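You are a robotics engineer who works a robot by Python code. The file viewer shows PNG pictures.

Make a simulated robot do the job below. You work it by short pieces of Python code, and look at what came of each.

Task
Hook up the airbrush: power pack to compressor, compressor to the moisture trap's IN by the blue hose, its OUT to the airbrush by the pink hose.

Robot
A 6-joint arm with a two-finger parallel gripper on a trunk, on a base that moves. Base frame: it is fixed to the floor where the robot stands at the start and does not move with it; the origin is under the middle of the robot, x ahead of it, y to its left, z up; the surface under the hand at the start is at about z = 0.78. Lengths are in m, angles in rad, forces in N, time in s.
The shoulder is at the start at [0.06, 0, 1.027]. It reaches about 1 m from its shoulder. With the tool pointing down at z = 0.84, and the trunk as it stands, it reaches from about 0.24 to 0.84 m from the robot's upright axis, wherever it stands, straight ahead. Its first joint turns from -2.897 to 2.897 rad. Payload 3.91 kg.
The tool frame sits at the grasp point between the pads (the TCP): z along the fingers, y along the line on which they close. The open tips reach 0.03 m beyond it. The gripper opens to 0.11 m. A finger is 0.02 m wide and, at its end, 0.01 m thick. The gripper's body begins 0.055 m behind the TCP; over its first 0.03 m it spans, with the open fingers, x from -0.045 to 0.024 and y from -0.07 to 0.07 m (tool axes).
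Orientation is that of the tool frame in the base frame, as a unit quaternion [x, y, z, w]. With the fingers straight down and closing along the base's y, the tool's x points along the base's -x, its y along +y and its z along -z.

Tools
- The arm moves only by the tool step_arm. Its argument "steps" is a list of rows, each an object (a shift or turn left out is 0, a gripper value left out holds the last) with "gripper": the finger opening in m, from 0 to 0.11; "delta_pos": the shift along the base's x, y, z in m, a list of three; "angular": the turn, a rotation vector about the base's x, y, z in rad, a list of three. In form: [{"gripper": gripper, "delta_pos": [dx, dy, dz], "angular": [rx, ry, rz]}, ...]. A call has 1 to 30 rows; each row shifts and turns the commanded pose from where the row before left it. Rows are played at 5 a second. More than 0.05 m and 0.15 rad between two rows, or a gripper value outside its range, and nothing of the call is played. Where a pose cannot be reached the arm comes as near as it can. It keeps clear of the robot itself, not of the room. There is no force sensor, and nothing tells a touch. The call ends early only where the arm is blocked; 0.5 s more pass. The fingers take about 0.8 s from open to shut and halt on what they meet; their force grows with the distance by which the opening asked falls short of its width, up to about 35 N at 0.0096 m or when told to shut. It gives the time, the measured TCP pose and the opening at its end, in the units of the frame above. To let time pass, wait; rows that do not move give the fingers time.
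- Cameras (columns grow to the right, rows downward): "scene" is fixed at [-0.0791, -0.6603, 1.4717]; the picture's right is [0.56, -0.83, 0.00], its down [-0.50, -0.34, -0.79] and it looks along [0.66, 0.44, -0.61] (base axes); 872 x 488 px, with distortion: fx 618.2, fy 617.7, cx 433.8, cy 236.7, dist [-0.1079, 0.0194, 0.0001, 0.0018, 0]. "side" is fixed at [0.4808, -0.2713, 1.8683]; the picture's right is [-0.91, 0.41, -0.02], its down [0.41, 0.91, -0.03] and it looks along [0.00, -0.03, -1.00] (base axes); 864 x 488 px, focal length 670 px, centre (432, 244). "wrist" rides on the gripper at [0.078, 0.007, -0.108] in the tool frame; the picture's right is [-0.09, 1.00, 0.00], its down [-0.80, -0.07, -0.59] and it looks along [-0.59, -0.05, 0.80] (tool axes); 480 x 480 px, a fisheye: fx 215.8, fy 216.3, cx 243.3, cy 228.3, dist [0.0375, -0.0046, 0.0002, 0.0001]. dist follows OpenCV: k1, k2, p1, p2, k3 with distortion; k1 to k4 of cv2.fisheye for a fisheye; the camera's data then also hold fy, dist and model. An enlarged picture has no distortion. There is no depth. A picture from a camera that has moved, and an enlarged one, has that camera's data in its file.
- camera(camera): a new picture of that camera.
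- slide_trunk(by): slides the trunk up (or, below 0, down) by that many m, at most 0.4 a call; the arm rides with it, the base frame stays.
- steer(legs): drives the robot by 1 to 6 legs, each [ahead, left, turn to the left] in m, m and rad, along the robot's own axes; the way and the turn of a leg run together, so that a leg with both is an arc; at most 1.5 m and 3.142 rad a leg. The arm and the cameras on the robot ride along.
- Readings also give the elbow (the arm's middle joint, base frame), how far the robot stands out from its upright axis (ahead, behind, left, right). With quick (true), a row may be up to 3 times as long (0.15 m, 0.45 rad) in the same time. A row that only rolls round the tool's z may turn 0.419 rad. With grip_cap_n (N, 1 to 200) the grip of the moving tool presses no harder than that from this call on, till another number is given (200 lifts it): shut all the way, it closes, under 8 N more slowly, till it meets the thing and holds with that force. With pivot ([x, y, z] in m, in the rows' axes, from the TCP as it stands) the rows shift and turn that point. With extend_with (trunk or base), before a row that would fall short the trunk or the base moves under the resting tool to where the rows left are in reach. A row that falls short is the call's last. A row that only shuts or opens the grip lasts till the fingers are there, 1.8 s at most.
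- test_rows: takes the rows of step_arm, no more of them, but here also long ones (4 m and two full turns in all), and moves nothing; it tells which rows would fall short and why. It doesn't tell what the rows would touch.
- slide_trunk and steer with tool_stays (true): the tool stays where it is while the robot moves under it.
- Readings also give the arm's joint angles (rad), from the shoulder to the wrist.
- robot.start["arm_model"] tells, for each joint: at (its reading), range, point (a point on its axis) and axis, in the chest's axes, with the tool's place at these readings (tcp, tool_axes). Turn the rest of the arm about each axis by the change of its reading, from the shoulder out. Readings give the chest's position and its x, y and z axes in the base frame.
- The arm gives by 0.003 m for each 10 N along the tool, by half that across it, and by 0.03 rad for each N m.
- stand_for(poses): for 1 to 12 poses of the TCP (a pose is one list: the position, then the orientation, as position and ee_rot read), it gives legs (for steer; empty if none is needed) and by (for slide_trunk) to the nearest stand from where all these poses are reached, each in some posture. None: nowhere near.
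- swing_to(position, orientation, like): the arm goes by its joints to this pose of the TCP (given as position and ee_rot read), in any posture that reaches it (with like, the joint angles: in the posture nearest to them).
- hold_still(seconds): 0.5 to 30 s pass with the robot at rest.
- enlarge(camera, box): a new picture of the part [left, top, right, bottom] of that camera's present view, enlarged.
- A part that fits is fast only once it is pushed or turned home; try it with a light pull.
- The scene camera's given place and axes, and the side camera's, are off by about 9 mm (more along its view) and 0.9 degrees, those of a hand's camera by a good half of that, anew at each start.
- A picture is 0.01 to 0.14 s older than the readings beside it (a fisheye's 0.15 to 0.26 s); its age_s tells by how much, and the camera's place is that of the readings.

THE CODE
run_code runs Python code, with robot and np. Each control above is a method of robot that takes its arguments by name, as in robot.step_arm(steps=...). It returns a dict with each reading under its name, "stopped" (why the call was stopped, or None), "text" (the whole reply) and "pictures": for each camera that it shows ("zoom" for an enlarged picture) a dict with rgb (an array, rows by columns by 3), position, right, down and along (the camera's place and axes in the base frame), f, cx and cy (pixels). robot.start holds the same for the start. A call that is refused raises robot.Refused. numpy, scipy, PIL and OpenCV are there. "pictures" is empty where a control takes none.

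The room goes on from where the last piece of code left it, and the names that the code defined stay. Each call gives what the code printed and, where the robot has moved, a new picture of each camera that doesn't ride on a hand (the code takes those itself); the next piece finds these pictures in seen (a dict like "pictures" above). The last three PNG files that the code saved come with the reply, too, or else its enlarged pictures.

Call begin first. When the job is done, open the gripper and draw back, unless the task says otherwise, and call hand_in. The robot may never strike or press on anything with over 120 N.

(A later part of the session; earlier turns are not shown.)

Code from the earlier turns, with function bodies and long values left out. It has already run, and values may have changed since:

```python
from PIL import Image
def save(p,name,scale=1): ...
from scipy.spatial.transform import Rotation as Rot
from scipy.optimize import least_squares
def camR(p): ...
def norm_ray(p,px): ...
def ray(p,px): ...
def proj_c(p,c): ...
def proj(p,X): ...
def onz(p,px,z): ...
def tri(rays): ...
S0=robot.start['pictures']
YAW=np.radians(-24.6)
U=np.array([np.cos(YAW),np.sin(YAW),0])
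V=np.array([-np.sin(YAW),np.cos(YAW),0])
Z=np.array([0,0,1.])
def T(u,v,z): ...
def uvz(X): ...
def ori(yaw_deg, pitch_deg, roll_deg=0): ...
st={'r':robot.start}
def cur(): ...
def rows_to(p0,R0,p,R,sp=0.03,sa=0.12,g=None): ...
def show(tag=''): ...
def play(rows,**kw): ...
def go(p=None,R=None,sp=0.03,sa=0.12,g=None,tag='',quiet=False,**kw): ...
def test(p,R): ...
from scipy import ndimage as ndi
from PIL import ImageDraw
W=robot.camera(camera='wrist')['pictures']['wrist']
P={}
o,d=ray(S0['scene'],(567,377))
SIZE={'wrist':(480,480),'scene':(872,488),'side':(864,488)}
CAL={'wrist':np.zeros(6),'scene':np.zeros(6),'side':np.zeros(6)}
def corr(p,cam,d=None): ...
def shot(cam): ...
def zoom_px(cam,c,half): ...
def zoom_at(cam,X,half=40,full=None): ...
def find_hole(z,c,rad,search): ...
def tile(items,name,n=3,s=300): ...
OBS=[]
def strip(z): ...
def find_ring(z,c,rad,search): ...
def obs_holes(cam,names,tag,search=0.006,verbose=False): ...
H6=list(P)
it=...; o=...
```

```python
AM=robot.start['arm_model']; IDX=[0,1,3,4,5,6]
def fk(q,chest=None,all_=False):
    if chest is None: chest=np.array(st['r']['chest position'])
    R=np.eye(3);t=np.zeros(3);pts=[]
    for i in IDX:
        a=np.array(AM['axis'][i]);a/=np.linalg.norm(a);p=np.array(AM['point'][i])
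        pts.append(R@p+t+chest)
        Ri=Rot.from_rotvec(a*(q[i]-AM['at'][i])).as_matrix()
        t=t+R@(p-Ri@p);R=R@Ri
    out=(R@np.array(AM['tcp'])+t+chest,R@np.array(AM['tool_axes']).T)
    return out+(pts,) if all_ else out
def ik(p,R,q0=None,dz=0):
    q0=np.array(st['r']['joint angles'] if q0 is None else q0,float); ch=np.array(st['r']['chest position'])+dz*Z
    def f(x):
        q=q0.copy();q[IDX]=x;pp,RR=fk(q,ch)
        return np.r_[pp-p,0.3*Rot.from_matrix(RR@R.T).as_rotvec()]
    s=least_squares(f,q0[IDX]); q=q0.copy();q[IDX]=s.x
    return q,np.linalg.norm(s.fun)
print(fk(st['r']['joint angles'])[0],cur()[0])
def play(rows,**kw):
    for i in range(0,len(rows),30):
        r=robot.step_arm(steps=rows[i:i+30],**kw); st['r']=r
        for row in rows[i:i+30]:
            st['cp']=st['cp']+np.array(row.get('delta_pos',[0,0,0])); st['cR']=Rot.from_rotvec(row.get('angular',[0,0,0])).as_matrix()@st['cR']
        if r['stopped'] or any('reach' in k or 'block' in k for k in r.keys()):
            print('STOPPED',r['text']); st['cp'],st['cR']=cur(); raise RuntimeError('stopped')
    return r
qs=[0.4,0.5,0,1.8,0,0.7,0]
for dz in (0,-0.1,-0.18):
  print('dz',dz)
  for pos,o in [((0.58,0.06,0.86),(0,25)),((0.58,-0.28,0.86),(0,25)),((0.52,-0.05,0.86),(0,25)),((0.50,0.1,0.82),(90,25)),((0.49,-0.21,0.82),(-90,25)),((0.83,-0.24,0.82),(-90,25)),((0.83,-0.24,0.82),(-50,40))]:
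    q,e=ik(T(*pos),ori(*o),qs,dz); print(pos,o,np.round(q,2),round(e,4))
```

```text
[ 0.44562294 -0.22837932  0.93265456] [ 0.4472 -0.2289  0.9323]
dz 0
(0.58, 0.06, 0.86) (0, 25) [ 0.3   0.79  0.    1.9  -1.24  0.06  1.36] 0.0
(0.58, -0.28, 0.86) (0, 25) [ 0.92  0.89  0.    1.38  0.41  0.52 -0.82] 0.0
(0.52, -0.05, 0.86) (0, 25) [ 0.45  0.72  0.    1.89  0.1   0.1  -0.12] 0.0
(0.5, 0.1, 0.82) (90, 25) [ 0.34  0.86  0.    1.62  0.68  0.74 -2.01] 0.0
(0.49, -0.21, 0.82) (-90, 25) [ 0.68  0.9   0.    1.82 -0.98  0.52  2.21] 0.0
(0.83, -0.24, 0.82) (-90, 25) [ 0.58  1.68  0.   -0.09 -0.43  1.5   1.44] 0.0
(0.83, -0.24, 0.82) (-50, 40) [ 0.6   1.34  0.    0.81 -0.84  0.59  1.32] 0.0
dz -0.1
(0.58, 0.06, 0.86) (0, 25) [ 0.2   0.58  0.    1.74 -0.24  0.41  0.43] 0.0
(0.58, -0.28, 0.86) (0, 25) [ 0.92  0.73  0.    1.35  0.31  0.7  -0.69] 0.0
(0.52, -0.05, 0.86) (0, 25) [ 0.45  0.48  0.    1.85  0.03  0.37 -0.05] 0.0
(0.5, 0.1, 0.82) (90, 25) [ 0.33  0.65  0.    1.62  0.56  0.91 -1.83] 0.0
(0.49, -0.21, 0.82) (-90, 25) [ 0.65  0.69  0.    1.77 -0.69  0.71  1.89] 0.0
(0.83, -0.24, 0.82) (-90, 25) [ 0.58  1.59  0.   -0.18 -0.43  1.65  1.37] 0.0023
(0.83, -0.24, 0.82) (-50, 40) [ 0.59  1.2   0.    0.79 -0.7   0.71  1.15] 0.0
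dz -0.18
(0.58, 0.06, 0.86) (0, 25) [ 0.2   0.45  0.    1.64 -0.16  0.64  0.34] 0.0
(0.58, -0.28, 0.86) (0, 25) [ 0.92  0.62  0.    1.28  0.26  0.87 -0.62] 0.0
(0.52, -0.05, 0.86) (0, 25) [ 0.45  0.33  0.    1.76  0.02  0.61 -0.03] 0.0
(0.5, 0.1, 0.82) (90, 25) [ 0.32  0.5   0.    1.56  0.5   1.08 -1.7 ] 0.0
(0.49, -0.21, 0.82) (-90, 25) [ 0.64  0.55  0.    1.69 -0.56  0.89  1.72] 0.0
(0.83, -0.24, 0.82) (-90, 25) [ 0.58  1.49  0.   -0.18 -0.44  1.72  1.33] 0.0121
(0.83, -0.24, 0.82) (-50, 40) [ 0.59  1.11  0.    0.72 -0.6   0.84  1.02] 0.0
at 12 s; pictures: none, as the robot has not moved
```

```python
X,e=tri([ray(S0['side'],(665,266)),ray(S0['scene'],(197,381))]);print('chest corner',uvz(X),e)
print('table edge',uvz(onz(S0['side'],(632,266),0.80)))
go(T(0.50,-0.04,0.95),ori(0,12))
r=robot.slide_trunk(by=-0.14,tool_stays=True); st['r']=r; print(r['text']); show()
```

```text
chest corner [ 0.21   -0.0434  0.8498] [np.float64(0.004075017757972567), np.float64(0.004075017757972591)]
table edge [ 0.2497 -0.0444  0.8   ]
 uvz [ 0.4987 -0.0394  0.9494] err mm [-1.3  0.6 -0.6] rot err [ 0.005  0.001 -0.002] w 0.1099 stop None t 13.2
t: 16.0
position: [0.4372, -0.243, 0.9497]
ee_rot: [0.213, 0.971, -0.02, 0.102]
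width: 0.1099
joint angles: [0.429, 0.295, 0.0, 1.609, 0.003, 1.028, 0.002]
elbow: [0.1306, -0.0289, 1.316]
trunk travel left (down, up): [-0.302, 0.238]
robot x, y, heading: [-0.0008, -0.0008, -0.002]
stands out: [0.478, 0.28, 0.28, 0.312]
chest position: [0.0015, -0.0009, 0.8911]
chest axes: [[1.0, 0.0, -0.0005], [0.0, 1.0, 0.0006], [0.0005, -0.0006, 1.0]]
 uvz [ 0.4987 -0.0389  0.9497] err mm [-1.3  1.1 -0.3] rot err [ 0.005 -0.001 -0.002] w 0.1099 stop None t 16.0
at 16 s; pictures: scene, side
```

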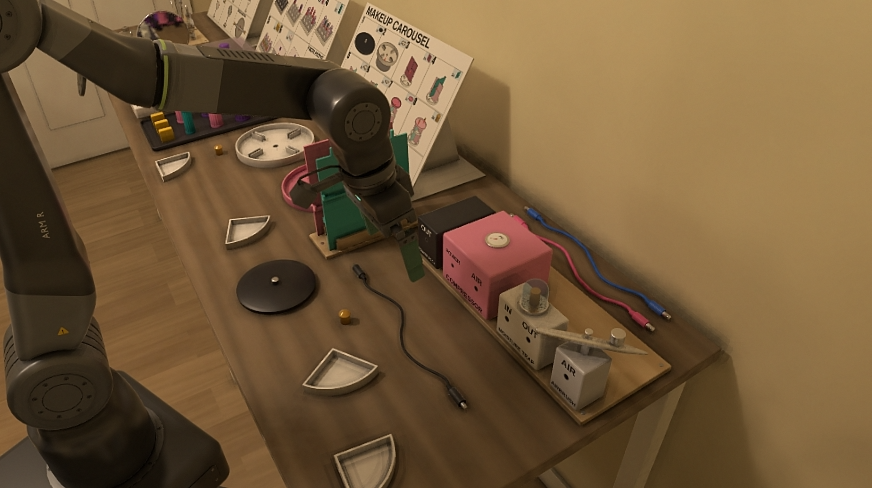

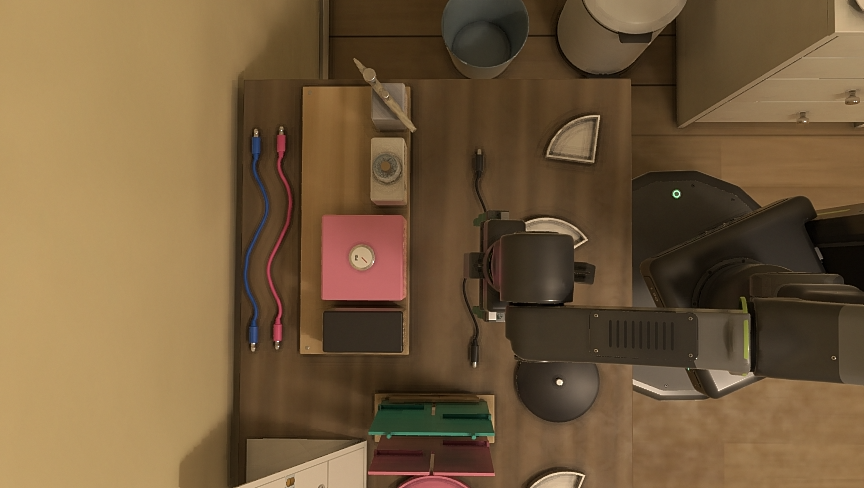

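```python
P['aAIR']=T(0.619,-0.275,0.840)
def bundle(verbose=True):
    names=sorted({o['name'] for o in OBS}); tags=sorted({o['tag'] for o in OBS if o['cam']=='wrist'}); cams=['wrist','scene','side']
    x0=np.r_[np.concatenate([CAL[c] for c in cams]),np.concatenate([P[n] for n in names]),np.zeros(6*len(tags))]
    n0=18+3*len(names)
    pre=[]
    for o in OBS:
        Rm=camR(o['p']).T;u_,_,vt=np.linalg.svd(Rm)
        pre.append((np.array(o['p']['position']),u_@vt,norm_ray(o['p'],o['px']),cams.index(o['cam']),names.index(o['name']),tags.index(o['tag']) if o['cam']=='wrist' else -1,o.get('sig',1.0)))
    def res(x,raw=False):
        out=[]
        Rc=[Rot.from_rotvec(x[6*i+3:6*i+6]).as_matrix() for i in range(3)]
        Rt=[Rot.from_rotvec(x[n0+6*i+3:n0+6*i+6]).as_matrix() for i in range(len(tags))]
        for pos,Rm,d,ci,ni,ti,sg in pre:
            o=pos+Rm@x[6*ci:6*ci+3];Rn=Rm@Rc[ci]
            if ti>=0: o=o+x[n0+6*ti:n0+6*ti+3];Rn=Rt[ti]@Rn
            c=Rn.T@(x[18+3*ni:21+3*ni]-o)
            e=np.cross(c,d)
            out.append(e if raw else e/(0.0002*sg))
        if raw: return out
        out+= [x[0:3]/0.004,x[3:6]/0.006,x[6:9]/0.008,x[9:12]/0.012,x[12:15]/0.008,x[15:18]/0.012]
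        for i in range(len(tags)): out+=[x[n0+6*i:n0+6*i+3]/0.0005,x[n0+6*i+3:n0+6*i+6]/0.002]
        return np.concatenate(out)
    s=least_squares(res,x0,x_scale=0.001,loss='soft_l1',f_scale=2.5); x=s.x
    cov=np.linalg.inv(s.jac.T@s.jac); sd=np.sqrt(np.diag(cov))
    for i,c in enumerate(cams):
        CAL[c]=x[6*i:6*i+6].copy()
        if verbose: print(c,np.round(CAL[c]*1000,1),'+-',np.round(sd[6*i:6*i+6]*1000,1))
    for i,n in enumerate(names):
        P[n]=x[18+3*i:21+3*i].copy()
        if verbose: print(n,uvz(P[n]),np.round(sd[18+3*i:21+3*i]*1000,1))
    e=res(x,True)
    if verbose:
        for i,t in enumerate(tags): print(t,np.round(x[n0+6*i:n0+6*i+6]*1000,1))
        print('rms mm',np.sqrt(np.mean([v@v for v in e]))*1000,[(o['tag'],o['name'],round(np.linalg.norm(v)*1000,2)) for o,v in zip(OBS,e) if np.linalg.norm(v)>0.0005])
it=[]
for i,(pos,o) in enumerate([((0.50,-0.05,0.93),(-35,25)),((0.53,-0.14,0.90),(0,25,15)),((0.53,-0.24,0.90),(0,25)),((0.49,-0.22,0.92),(45,15)),((0.53,-0.12,0.96),(0,0)),((0.54,0.01,0.90),(0,25))]):
    go(T(*pos),ori(*o)); robot.hold_still(seconds=0.5)
    it+=obs_holes('wrist',H6,'w%d'%(i+5))
tile(it,'a.png',8,150)
bundle()
```

```text
uvz [ 0.4996 -0.0495  0.9289] err mm [-0.4  0.5 -1.1] rot err [-0.003 -0.003  0.   ] w 0.1099 stop None t 17.8
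 uvz [ 0.5283 -0.1403  0.8992] err mm [-1.7 -0.3 -0.8] rot err [-0.004 -0.004  0.005] w 0.1099 stop None t 20.0
w6 POWER [187.9 278.6] [2.42 8.9 ] 0.965 4 False
 uvz [ 0.5288 -0.2405  0.8994] err mm [-1.2 -0.5 -0.6] rot err [-0.002 -0.003 -0.001] w 0.1099 stop None t 21.9
w7 pOUT none
w7 IN [240.6 248.3] [0.86 2.81] 0.941 3 False
 uvz [ 0.4884 -0.2195  0.9207] err mm [-1.6  0.5  0.7] rot err [ 0.004  0.002 -0.003] w 0.1099 stop None t 24.3
w8 pOUT none
w8 POWER [224.  226.5] [ 2.18 10.08] 0.704 1 False
 uvz [ 0.5285 -0.1197  0.96  ] err mm [-1.5  0.3  0. ] rot err [-0.006 -0.001  0.   ] w 0.1099 stop None t 26.6
w9 POWER [241.6 245.1] [0.99 3.45] 0.938 4 False
w9 aAIR [274.5 269. ] [5.06 8.83] 0.872 0 False
 uvz [0.5382 0.0091 0.8987] err mm [-1.8 -0.9 -1.3] rot err [-0.002 -0.005  0.006] w 0.1099 stop None t 29.2
w10 cAIR [279.2 258.7] [0.81 2.53] 0.948 3 False
wrist [-2.4  1.2 -6.1  3.1 -1.4  6.1] +- [0.8 1.2 1.1 2.3 2.3 2.6]
scene [-0.1  6.6 -0.5 -2.5  2.  11.6] +- [5.7 5.9 3.8 5.9 5.6 6.3]
side [ 0. -0.  0. -0. -0.  0.] +- [ 8.  8.  8. 12. 12. 12.]
IN [ 0.6163 -0.158   0.8374] [0.7 0.8 1.3]
POWER [ 0.6156 -0.0179  0.8376] [0.7 0.9 1.3]
aAIR [ 0.6171 -0.2843  0.837 ] [0.9 0.8 1.5]
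cAIR [ 0.6159 -0.082   0.8375] [0.7 0.8 1.3]
pOUT [0.6152 0.0602 0.8378] [1.  0.9 1.3]
tOUT [ 0.6166 -0.2061  0.8372] [0.8 0.8 1.4]
w0 [ 0.7 -0.7  0.  -1.5 -2.8 -2.5]
w1 [ 0.   0.1  0.3 -0.5 -1.1  1. ]
w10 [-0.3  0.2  0.1  0.3  0.3 -0.8]
w2 [ 0.1 -0.   0.2 -0.4 -0.8  0. ]
w3 [-0.3  0.2 -0.1  1.   1.1 -0.3]
w4 [-0.  -0.1 -0.2 -0.7  1.1  0.3]
w5 [ 0.6  0.3 -0.2  2.5 -1.5  1.6]
w6 [-0.1  0.1 -0.  -0.2  0.5  1.1]
w7 [-0.5 -0.6  0.2 -0.4  0.1 -1.8]
w8 [ 0.2  0.2  0.1  0.4 -1.   0.8]
w9 [-0.2  0.2 -0.4  0.9  1.9  0.2]
rms mm 0.058321280123949326 []
at 30 s; pictures: scene, side, a.png
```

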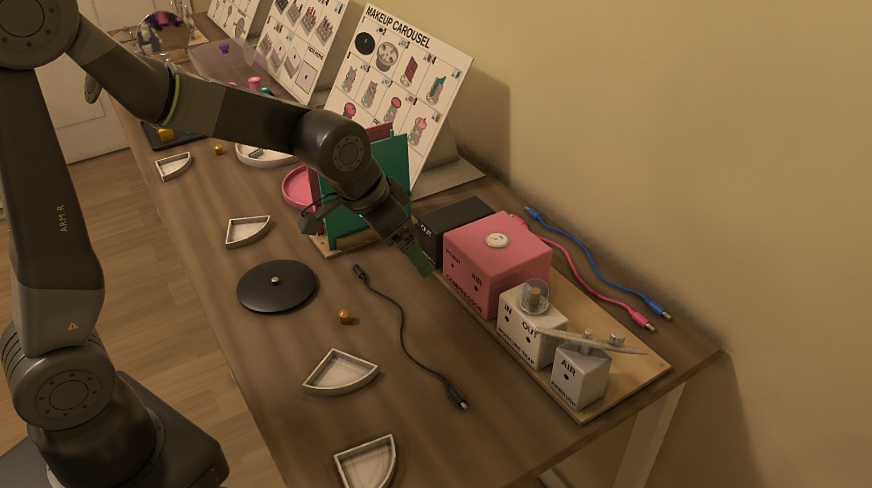

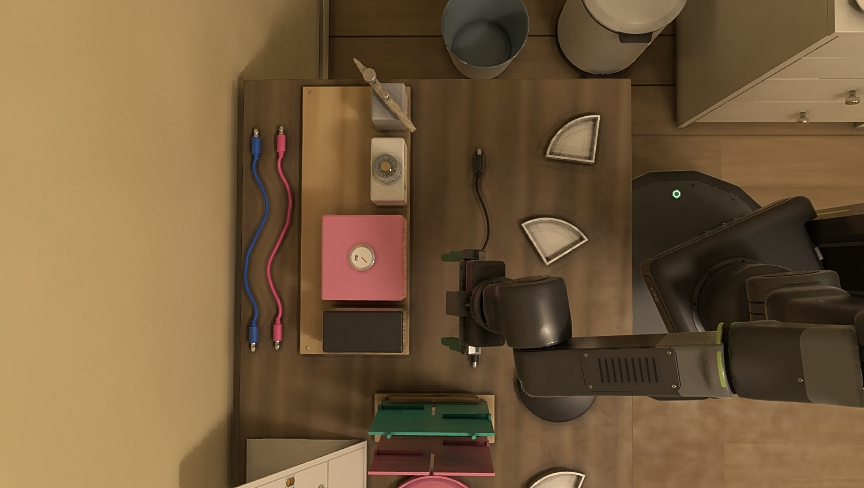

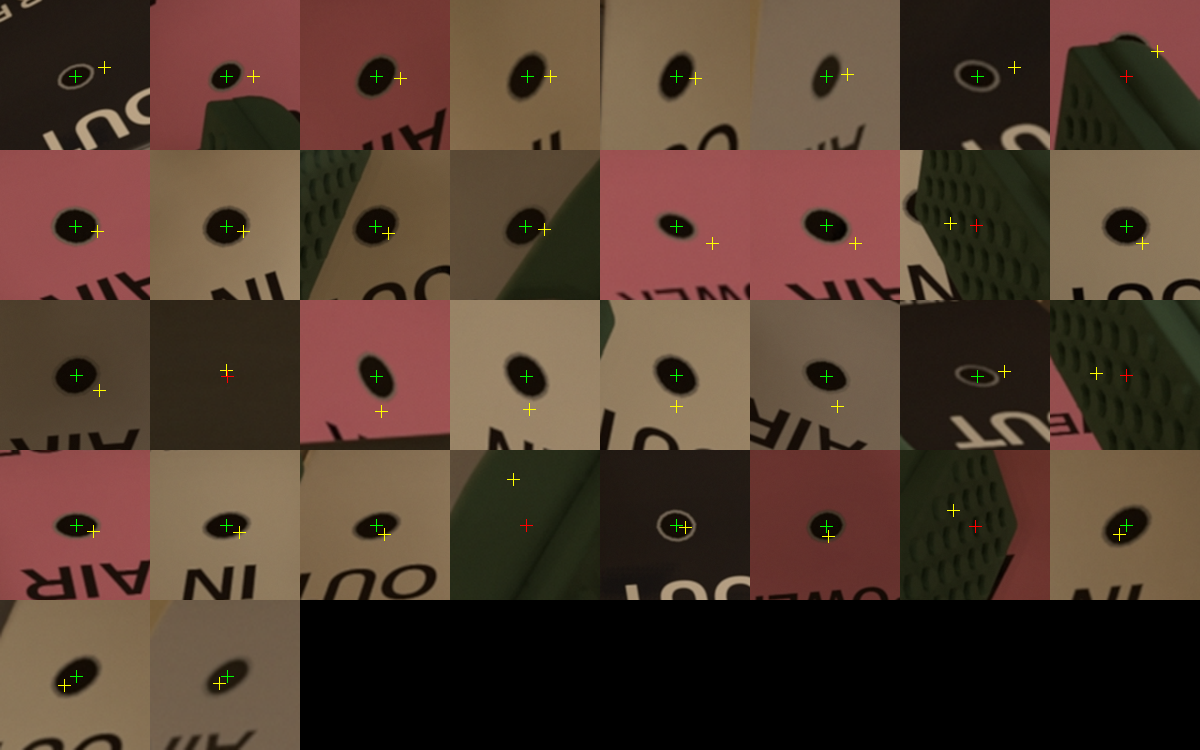

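```python
def grid(z,name,c=None,half=None,s=2,marks=[],step=20):
    im=Image.fromarray(z['rgb'].astype(np.uint8))
    if c is None: x0,y0,x1,y1=0,0,im.width,im.height
    else: x0,y0=int(c[0]-half),int(c[1]-half);x1,y1=x0+2*half,y0+2*half
    im=im.crop((x0,y0,x1,y1)).resize((int((x1-x0)*s),int((y1-y0)*s)),Image.BICUBIC)
    a=np.asarray(im).astype(float); a=255*(a/255)**0.65; im=Image.fromarray(a.astype(np.uint8))
    dr=ImageDraw.Draw(im)
    for x in range((x0//step+1)*step,x1,step):
        X=(x+.5-x0)*s; dr.line([X,0,X,6],fill='white'); dr.text((X-8,7),str(x),fill='white')
    for y in range((y0//step+1)*step,y1,step):
        Y=(y+.5-y0)*s; dr.line([0,Y,6,Y],fill='white'); dr.text((8,Y-5),str(y),fill='white')
    for m,col in marks:
        m=np.atleast_2d(m); q=[((a+.5-x0)*s,(b+.5-y0)*s) for a,b in m]
        if len(q)==1:
            x,y=q[0];dr.line([x-5,y,x+5,y],fill=col);dr.line([x,y-5,x,y+5],fill=col)
        else: dr.line(q,fill=col)
    if name: im.save(name)
    return im
def hcat(ims,name):
    out=Image.new('RGB',(sum(i.width for i in ims),max(i.height for i in ims)));x=0
    for i in ims: out.paste(i,(x,0));x+=i.width
    out.save(name)
go(T(0.46,0.0,0.93),ori(0,25))
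A0=T(0.505,0.10,0.795)
zA_side=zoom_px('side',(474,355),40)
zB_side=zoom_px('side',(479,162),40)
zA_sc=zoom_px('scene',(360,272),40); zB_sc=zoom_px('scene',(457,397),40)
robot.hold_still(seconds=0.5)
full=shot('wrist'); zA_w0=zoom_at('wrist',A0,40,full); zB_w0=zoom_at('wrist',T(0.495,-0.21,0.795),40,full)
hcat([grid(zA_w0,None,(240,240),130,2),grid(zA_sc,None,(436,244),130,2),grid(zA_side,None,(432,244),130,2)],'a.png')
hcat([grid(zB_w0,None,(240,240),130,2),grid(zB_sc,None,(436,244),130,2),grid(zB_side,None,(432,244),130,2)],'b.png')
```

```text
uvz [4.580e-01 1.000e-04 9.303e-01] err mm [-2.   0.1  0.3] rot err [ 0.    -0.004 -0.004] w 0.1099 stop None t 30.9
at 31 s; pictures: scene, side, a.png, b.png
```

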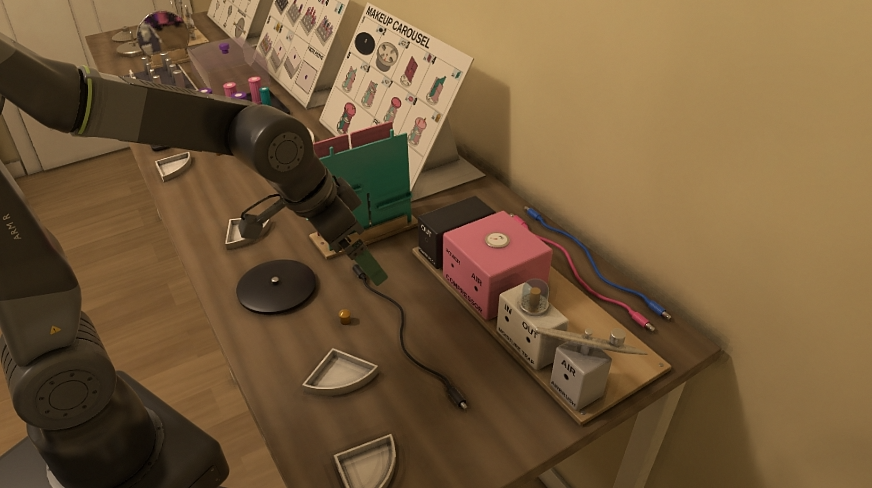

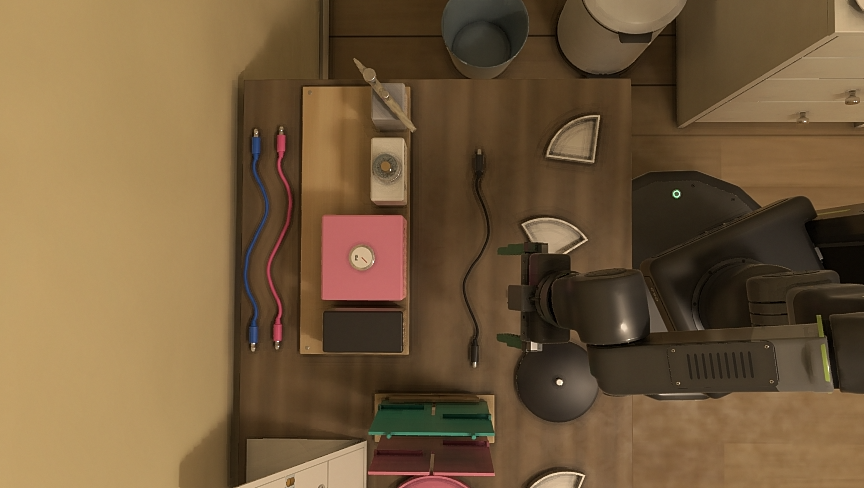

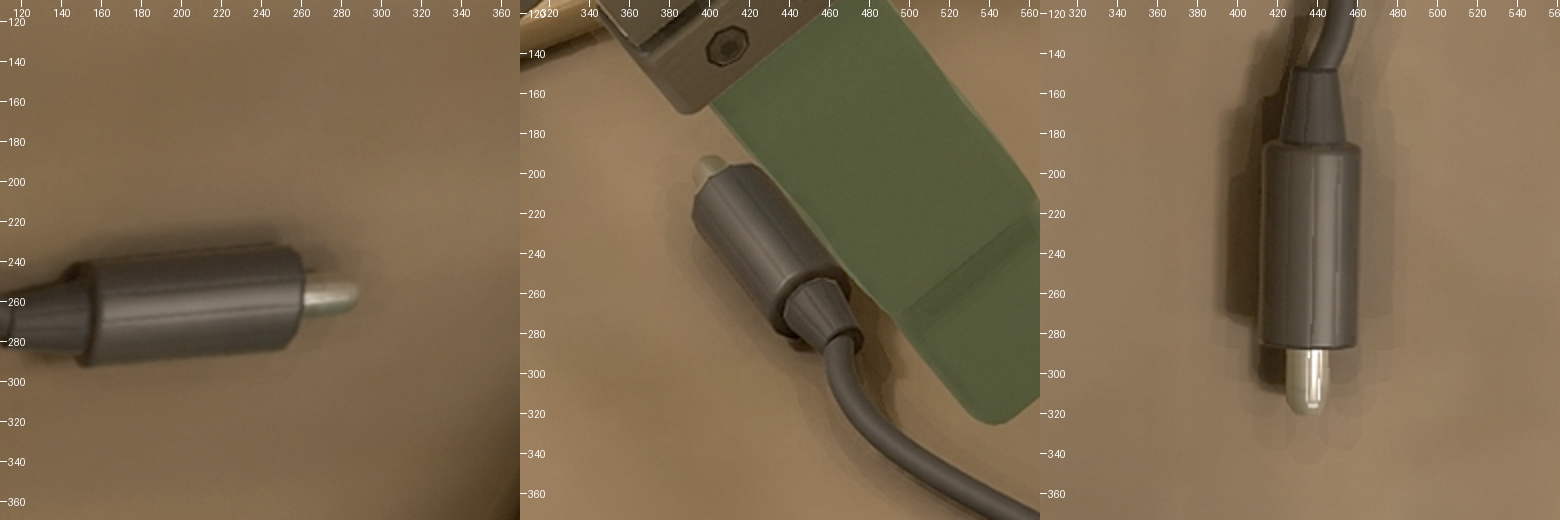

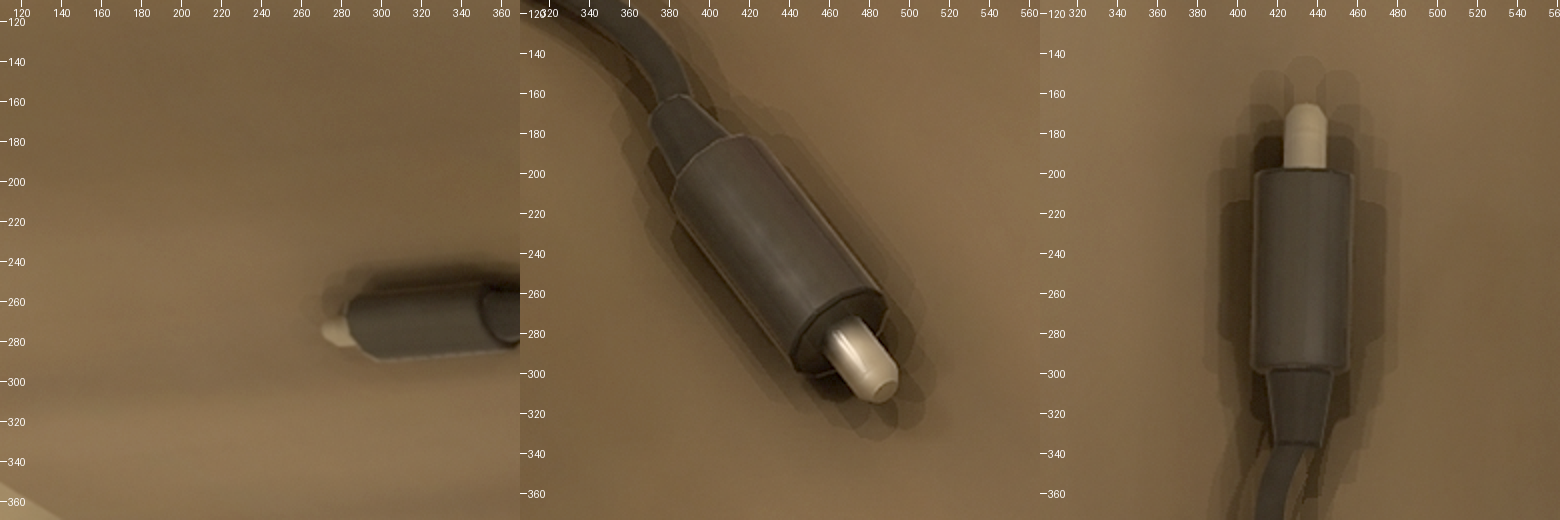

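```python
def addobs(cam,name,z,px,tag,sig=2.0): OBS.append(dict(cam=cam,name=name,p=strip(z),px=np.array(px,float),tag=tag,sig=sig))
addobs('wrist','Atip',zA_w0,(281.5,257),'w11');addobs('scene','Atip',zA_sc,(401,200),'scene');addobs('side','Atip',zA_side,(434.5,310),'side')
addobs('wrist','Btip',zB_w0,(277,275),'w11');addobs('scene','Btip',zB_sc,(483,303),'scene');addobs('side','Btip',zB_side,(434,170),'side')
P['Atip']=T(0.505,0.115,0.795);P['Btip']=T(0.495,-0.225,0.795)
it=obs_holes('wrist',H6[:4],'w11')
zh1_side=zoom_px('side',(268,138),40);zh2_side=zoom_px('side',(266,340),40)
zh1_sc=zoom_px('scene',(655,318),40);zh2_sc=zoom_px('scene',(524,214),40)
hcat([grid(zh1_side,None,(432,244),190,2),grid(zh1_sc,None,(436,244),190,2)],'b.png')
hcat([grid(zh2_side,None,(432,244),190,2),grid(zh2_sc,None,(436,244),190,2)],'c.png')
go(T(0.50,0.04,0.92),ori(90,25),g=0.05)
go(T(0.505,0.07,0.88),ori(90,25))
robot.hold_still(seconds=0.5)
full=shot('wrist'); zA_w1=zoom_at('wrist',P['Atip'],40,full)
it=obs_holes('wrist',H6[:3],'w12')
hcat([grid(zA_w1,None,(240,240),130,2),grid(full,None,None,None,1.5,step=40)],'a.png')
```

```text
w11 IN [268.3 226.5] [2.21 9.77] 0.964 8 False
 uvz [0.4987 0.0403 0.9189] err mm [-1.3  0.3 -1.1] rot err [ 0.001 -0.002  0.004] w 0.0497 stop None t 34.6
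 uvz [0.5045 0.0702 0.8792] err mm [-0.5  0.2 -0.8] rot err [-0.002 -0.    -0.001] w 0.0497 stop None t 35.5
w12 cAIR none
at 36 s; pictures: scene, side, b.png, c.png, a.png
```

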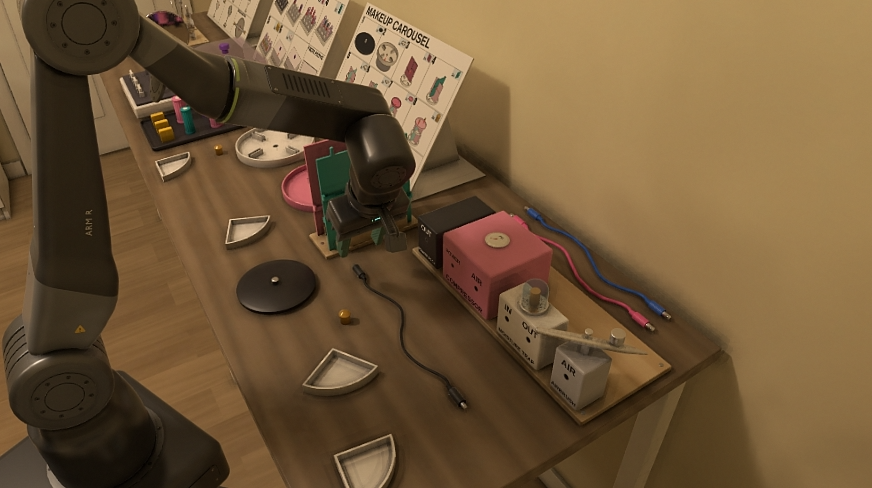

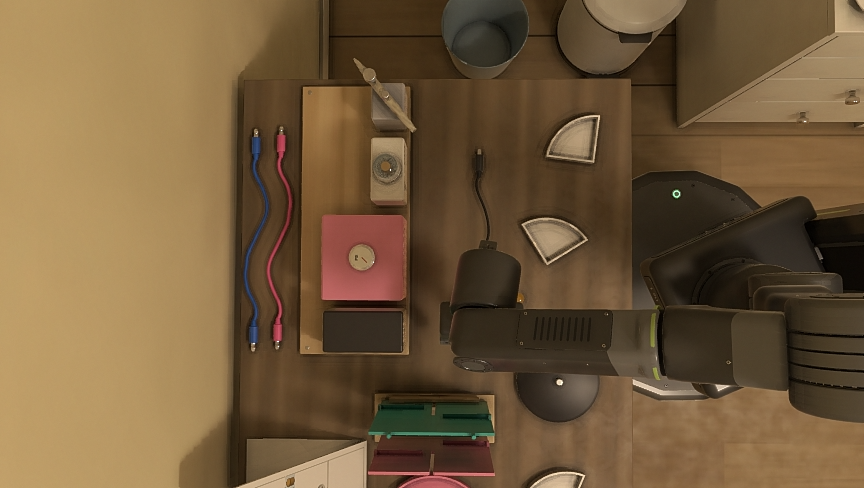

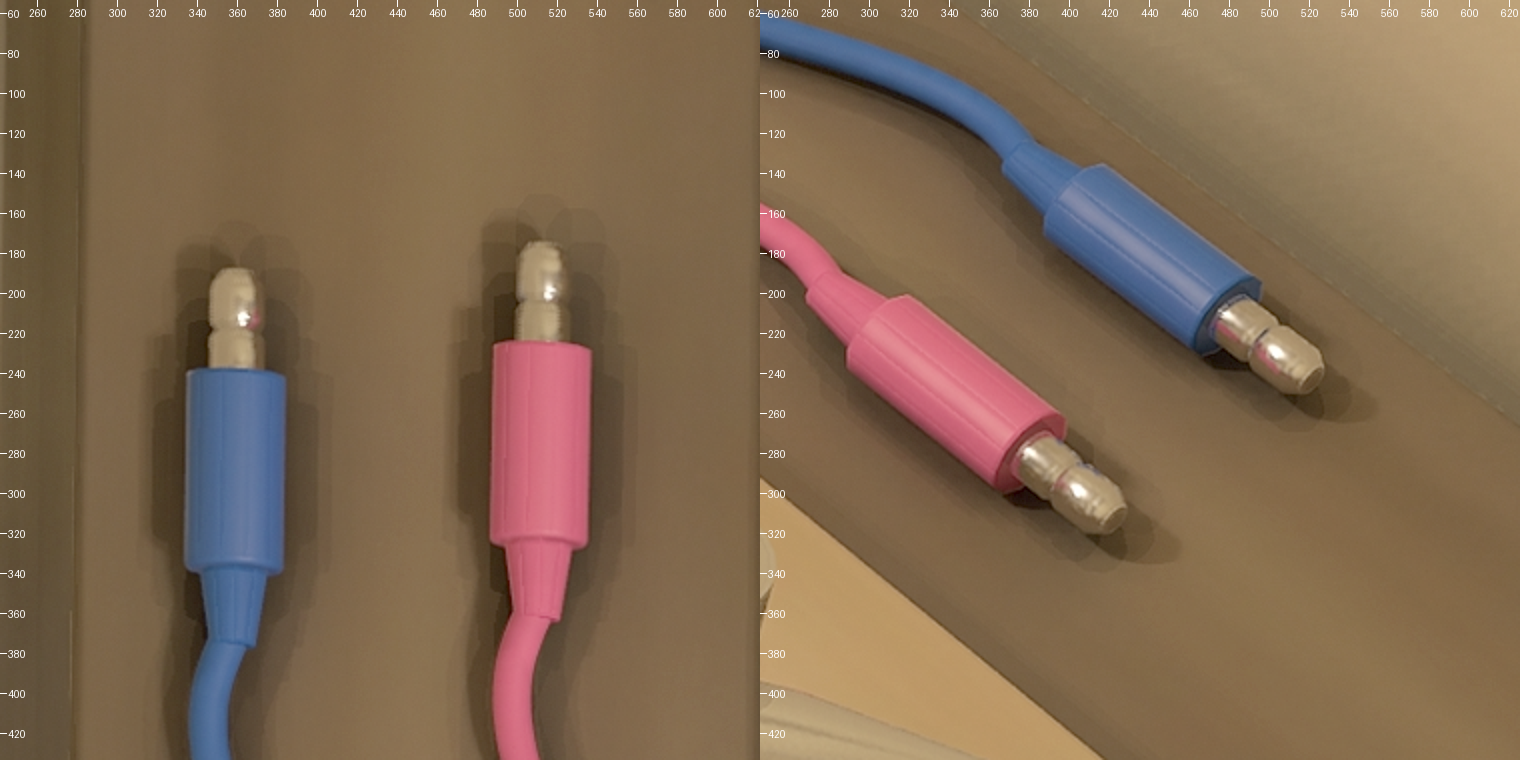

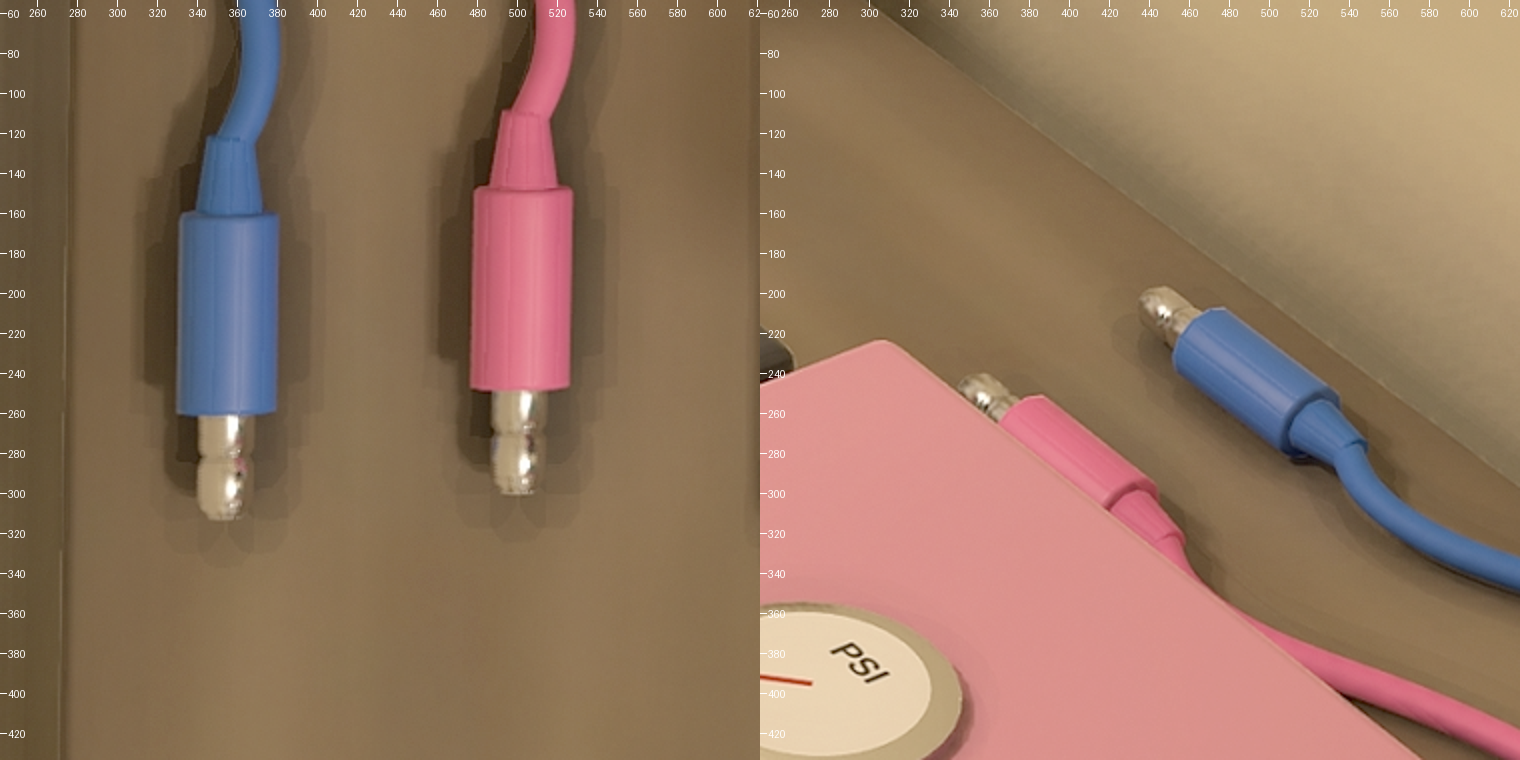

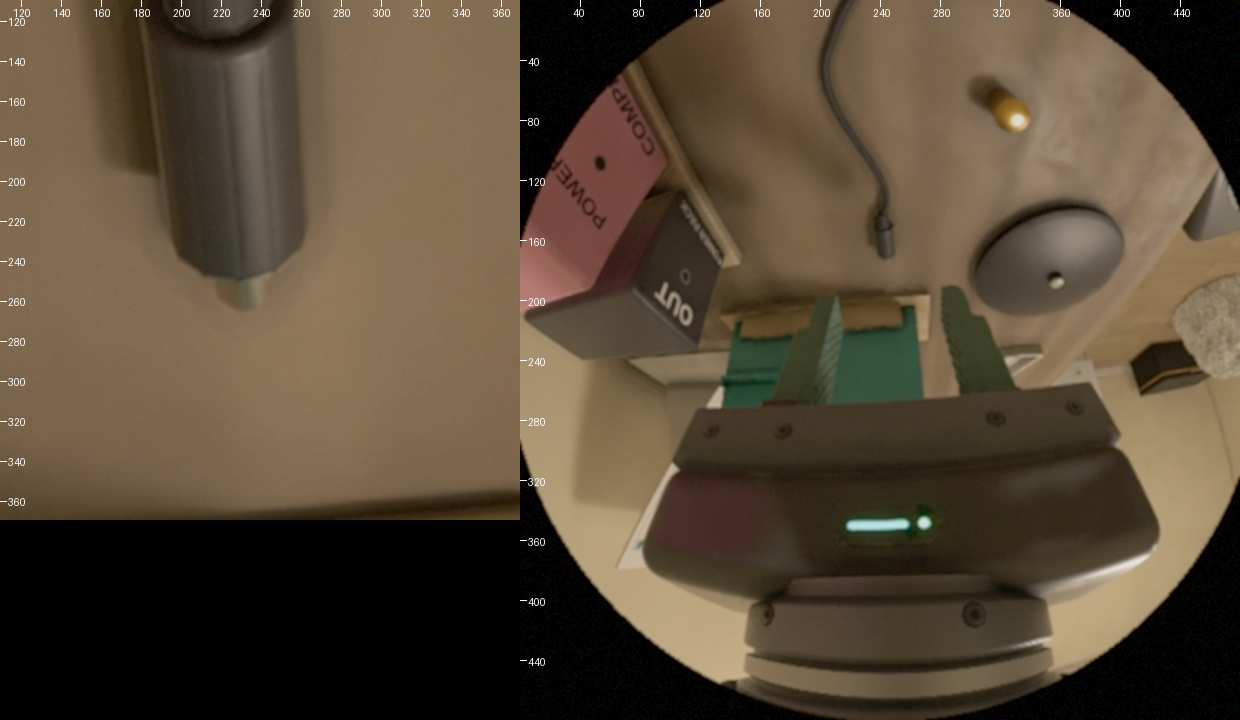

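```python
addobs('wrist','Atip',zA_w1,(231.5,251),'w12')
for n,zs,ps,zc,pc,g in [('blue1',zh1_side,(359.5,200),zh1_sc,(513,236),(0.84,-0.26)),('pink1',zh1_side,(512.5,186.5),zh1_sc,(414.5,306),(0.8,-0.26)),('blue2',zh2_side,(353.5,300),zh2_sc,(447.5,209.5),(0.84,0.08)),('pink2',zh2_side,(500,287.5),zh2_sc,(357,253),(0.8,0.08))]:
    addobs('side',n,zs,ps,'side');addobs('scene',n,zc,pc,'scene');P[n]=T(g[0],g[1],0.795)
import inspect
LEVEL=[['Atip','Btip','blue1','blue2','pink1','pink2'],H6]
def bundle(verbose=True):
    names=sorted({o['name'] for o in OBS}); tags=sorted({o['tag'] for o in OBS if o['cam']=='wrist'}); cams=['wrist','scene','side']
    x0=np.r_[np.concatenate([CAL[c] for c in cams]),np.concatenate([P[n] for n in names]),np.zeros(6*len(tags))]
    n0=18+3*len(names); pre=[]
    for o in OBS:
        Rm=camR(o['p']).T;u_,_,vt=np.linalg.svd(Rm)
        pre.append((np.array(o['p']['position']),u_@vt,norm_ray(o['p'],o['px']),cams.index(o['cam']),names.index(o['name']),tags.index(o['tag']) if o['cam']=='wrist' else -1,o.get('sig',1.0)))
    def res(x,raw=False):
        out=[]
        Rc=[Rot.from_rotvec(x[6*i+3:6*i+6]).as_matrix() for i in range(3)]
        Rt=[Rot.from_rotvec(x[n0+6*i+3:n0+6*i+6]).as_matrix() for i in range(len(tags))]
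        for pos,Rm,d,ci,ni,ti,sg in pre:
            o=pos+Rm@x[6*ci:6*ci+3];Rn=Rm@Rc[ci]
            if ti>=0: o=o+x[n0+6*ti:n0+6*ti+3];Rn=Rt[ti]@Rn
            c=Rn.T@(x[18+3*ni:21+3*ni]-o)
            e=np.array([c[1]*d[2]-c[2]*d[1],c[2]*d[0]-c[0]*d[2],c[0]*d[1]-c[1]*d[0]])
            out.append(e if raw else e/(0.00015*sg))
        if raw: return out
        out+= [x[0:3]/0.004,x[3:6]/0.006,x[6:9]/0.008,x[9:12]/0.012,x[12:15]/0.008,x[15:18]/0.012]
        for i in range(len(tags)): out+=[x[n0+6*i:n0+6*i+3]/0.0005,x[n0+6*i+3:n0+6*i+6]/0.002]
        for L in LEVEL:
            zz=np.array([x[20+3*names.index(n)] for n in L]); out.append((zz-zz.mean())/0.0003)
        return np.concatenate(out)
    s=least_squares(res,x0,x_scale=0.001,loss='soft_l1',f_scale=2.5,max_nfev=40); x=s.x
    cov=np.linalg.inv(s.jac.T@s.jac); sd=np.sqrt(np.diag(cov))
    for i,c in enumerate(cams):
        CAL[c]=x[6*i:6*i+6].copy()
        if verbose: print(c,np.round(CAL[c]*1000,1),'+-',np.round(sd[6*i:6*i+6]*1000,1))
    for i,n in enumerate(names):
        P[n]=x[18+3*i:21+3*i].copy()
        if verbose: print(n,uvz(P[n]),np.round(sd[18+3*i:21+3*i]*1000,1))
    e=res(x,True)
    if verbose:
        for i,t in enumerate(tags): print(t,np.round(x[n0+6*i:n0+6*i+6]*1000,1))
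        print('rms mm',np.sqrt(np.mean([v@v for v in e]))*1000,[(o['tag'],o['name'],round(np.linalg.norm(v)*1000,2)) for o,v in zip(OBS,e) if np.linalg.norm(v)>0.0004])
bundle()
ZP=np.mean([P[n][2] for n in LEVEL[0]]); print('plug axis z',ZP)
cs=corr(zA_side,'side')
for n,px in [('tip',(434.5,317)),('shoulder',(435.5,283)),('back',(437.5,181)),('relief',(438.5,143)),('L',(411.5,230)),('R',(461,230))]: print(n,uvz(onz(cs,px,ZP)))
cs=corr(zh1_side,'side')
for n,px in [('tip',(359.5,187)),('shoulder',(359.5,238)),('back',(358,340)),('relief',(357.5,376)),('L',(334,290)),('R',(383.5,290)),('pinL',(345.5,228)),('pinR',(373.5,228)),('edge',(280,290))]: print(n,uvz(onz(cs,px,ZP)))
```

```text
wrist [-2.9  1.3 -6.1  2.2 -1.6  5.3] +- [0.5 1.1 0.7 1.7 1.6 1.5]
scene [ 1.  13.6  2.3  4.4  1.1  7.9] +- [2.1 1.8 2.  1.6 2.3 1.9]
side [-1.7  5.   5.6 -0.1 -6.7 -3.5] +- [5.4 5.3 2.5 4.8 5.  2.5]
Atip [0.5069 0.1204 0.7891] [0.7 0.6 1.3]
Btip [ 0.5014 -0.2249  0.7892] [0.6 0.6 1.3]
IN [ 0.6165 -0.1586  0.8377] [0.5 0.6 1.2]
POWER [ 0.6158 -0.0184  0.8378] [0.5 0.5 1.2]
aAIR [ 0.6171 -0.2847  0.8376] [0.7 0.7 1.2]
blue1 [ 0.8628 -0.2542  0.7892] [1.2 1.1 1.3]
blue2 [0.8617 0.0981 0.7891] [1.2 1.1 1.3]
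cAIR [ 0.6161 -0.0826  0.8377] [0.5 0.5 1.2]
pOUT [0.6154 0.0598 0.8379] [0.6 0.5 1.2]
pink1 [ 0.8219 -0.2581  0.7891] [1.1 1.  1.3]
pink2 [0.8229 0.0943 0.7891] [1.1 1.  1.3]
tOUT [ 0.6167 -0.2067  0.8377] [0.6 0.6 1.2]
w0 [ 0.7 -0.7 -0.  -1.1 -2.9 -2.7]
w1 [ 0.   0.1  0.3 -0.6 -1.2  1. ]
w10 [-0.4  0.3  0.2  0.4  0.3 -1. ]
w11 [ 0.1 -0.3 -0.2 -1.6  0.8  1.1]
w12 [ 0.1  0.1 -0.1  0.2 -0.3 -0.2]
w2 [-0.  -0.1  0.2 -0.5 -0.5  0. ]
w3 [-0.4  0.2 -0.1  1.2  1.1 -0.3]
w4 [-0.1 -0.1 -0.2 -0.6  1.1  0.3]
w5 [ 0.8  0.3 -0.2  2.6 -2.1  1.1]
w6 [-0.2  0.2  0.1 -0.3  0.2  1.1]
w7 [-0.4 -0.6  0.2 -0.3 -0.3 -1.7]
w8 [ 0.1  0.1  0.1  0.2 -0.5  0.8]
w9 [-0.3  0.3 -0.3  1.2  1.8 -0.4]
rms mm 0.07107515893790904 []
plug axis z 0.7891431789623394
tip [0.5069 0.1222 0.7891]
shoulder [0.5067 0.1134 0.7891]
back [0.5064 0.0868 0.7891]
relief [0.5062 0.0769 0.7891]
L [0.5131 0.0996 0.7891]
R [0.5001 0.0995 0.7891]
tip [ 0.8628 -0.2577  0.7891]
shoulder [ 0.8626 -0.2441  0.7891]
back [ 0.8625 -0.2168  0.7891]
relief [ 0.8625 -0.2072  0.7891]
L [ 0.8692 -0.2302  0.7891]
R [ 0.8559 -0.2302  0.7891]
pinL [ 0.8664 -0.2468  0.7891]
pinR [ 0.8589 -0.2468  0.7891]
edge [ 0.8836 -0.2301  0.7891]
at 36 s; pictures: none, as the robot has not moved
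```

```python
ZT=ZP-0.0065
def goto(p,R,it=2,tol=0.0006,sp=0.02,g=None,**kw):
    # closed loop on the readings
    p=np.array(p); go(p+st.get('off',0)*0,R,sp=sp,g=g,quiet=True,**kw)
    for i in range(it):
        pm,Rm=cur(); e=p-pm; er=Rot.from_matrix(R@Rm.T).as_rotvec()
        if np.linalg.norm(e)<tol and np.linalg.norm(er)<0.005: break
        go(st['cp']+e,Rot.from_rotvec(er).as_matrix()@st['cR'],quiet=True)
    pm,Rm=cur(); print('at',uvz(pm),'err',np.round(uvz((pm-p)*1000),1),np.round(Rot.from_matrix(Rm@R.T).as_rotvec(),3),'w',st['r']['width'],'q',st['r']['joint angles'])
def finger_lines(p=None,R=None,w=None):
    if p is None: p,R=cur()
    if w is None: w=st['r']['width']
    L=[]
    for s in (1,-1):
        for y in (w/2,w/2+0.01):
            L.append(np.array([p+R@np.array(a) for a in [(0.01,s*y,0),(0.01,s*y,0.03),(-0.01,s*y,0.03),(-0.01,s*y,0)]]))
    return L
def view(cam,X,half=40,lines=[],pts=[],crop=200,s=1.5,full=None):
    z=zoom_at(cam,X,half,full); zc=corr(z,cam)
    marks=[(np.array([proj(zc,x) for x in l]),'cyan') for l in lines]+[(proj(zc,x),'red') for x in pts]
    h,w=z['rgb'].shape[:2]
    return z,grid(z,None,(w//2,h//2),crop,s,marks,step=40 if s<2 else 20)
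def grasp_pose(shoulder,yaw,pitch=25,fwd=0.0255,down=0.0259):
    R=ori(yaw,pitch); y=YAW+np.radians(yaw); d=np.array([np.cos(y),np.sin(y),0])
    return shoulder-fwd*d+down*Z,R
shA=T(0.5067,0.1134,ZP)
pg,Rg=grasp_pose(shA,89.2)
goto(pg+0.016*Z,Rg,g=0.03)
robot.hold_still(seconds=0.5)
z1,i1=view('wrist',shA-0.013*V+0.008*Z,40,finger_lines(),[shA,P['Atip']],240,1.5)
z2,i2=view('scene',shA-0.013*V+0.008*Z,40,finger_lines(),[shA,P['Atip']],240,1.5)
hcat([i1,i2],'a.png')
```

```text
at [0.5063 0.0873 0.8311] err [-0.  -0.6  0.1] [-0.002 -0.004  0.002] w 0.03 q [0.354, 0.564, 0.0, 1.574, 0.513, 1.021, -1.761]
at 39 s; pictures: scene, side, a.png
```

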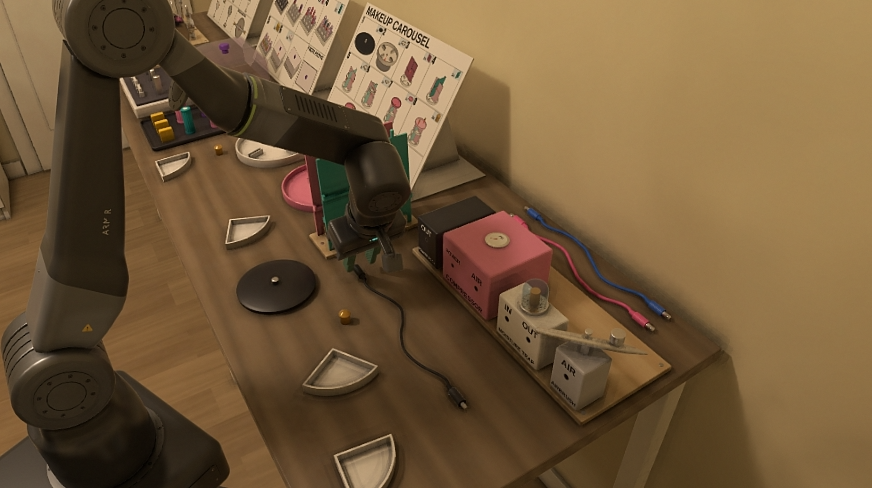

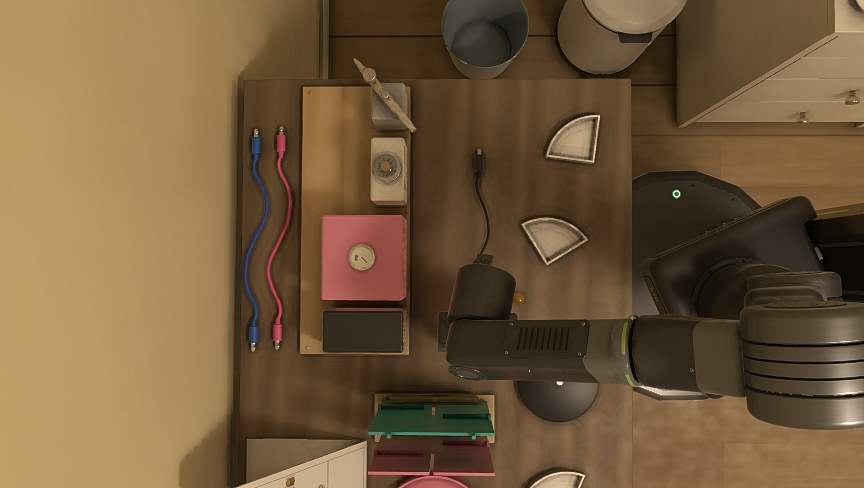

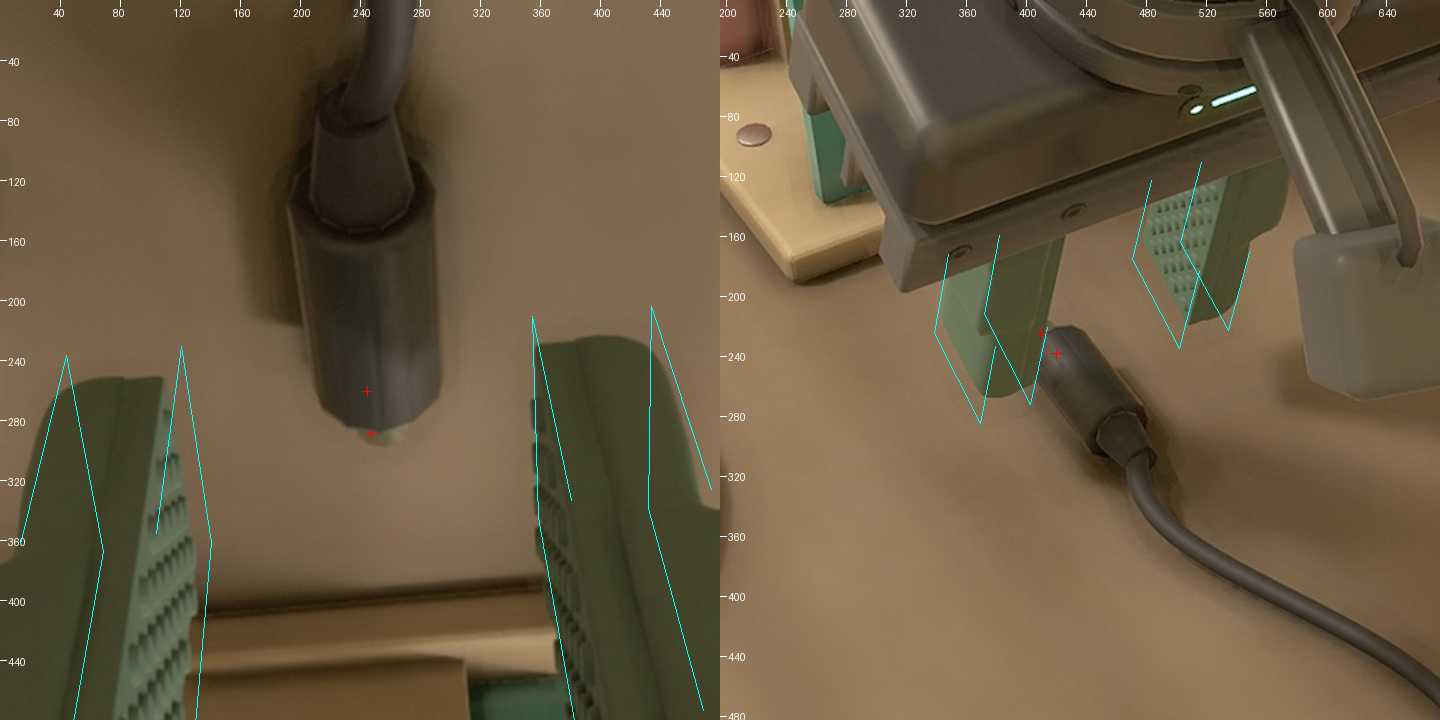

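```python
go(st['cp']-0.013*Z,quiet=True); show()
for i in range(6):
    go(st['cp']-0.001*Z,quiet=True); show()
robot.hold_still(seconds=0.5)
z1,i1=view('wrist',shA-0.013*V+0.004*Z,40,finger_lines(),[shA,P['Atip']],240,1.5)
z2,i2=view('scene',shA-0.013*V+0.004*Z,40,[],[shA,P['Atip']],120,3)
hcat([i1,i2],'a.png')
```

```text
uvz [0.5072 0.0877 0.8172] err mm [-1.5 -0.2 -1.5] rot err [0.003 0.002 0.   ] w 0.03 stop None t 39.2
 uvz [0.5074 0.0877 0.818 ] err mm [-1.3 -0.2  0.3] rot err [0.003 0.002 0.   ] w 0.03 stop None t 39.8
 uvz [0.5084 0.0876 0.8159] err mm [-0.3 -0.3 -0.8] rot err [0.003 0.002 0.   ] w 0.03 stop None t 40.3
 uvz [0.5079 0.0882 0.815 ] err mm [-0.8  0.3 -0.7] rot err [0.003 0.002 0.   ] w 0.03 stop None t 40.8
 uvz [0.5072 0.0895 0.8133] err mm [-1.5  1.6 -1.4] rot err [0.003 0.002 0.   ] w 0.03 stop None t 41.5
 uvz [0.5089 0.0872 0.8142] err mm [ 0.2 -0.7  0.5] rot err [0.003 0.002 0.   ] w 0.03 stop None t 42.1
 uvz [0.5088 0.0864 0.8131] err mm [ 0.1 -1.5  0.4] rot err [0.003 0.002 0.   ] w 0.03 stop None t 42.4
at 43 s; pictures: scene, side, a.png
```

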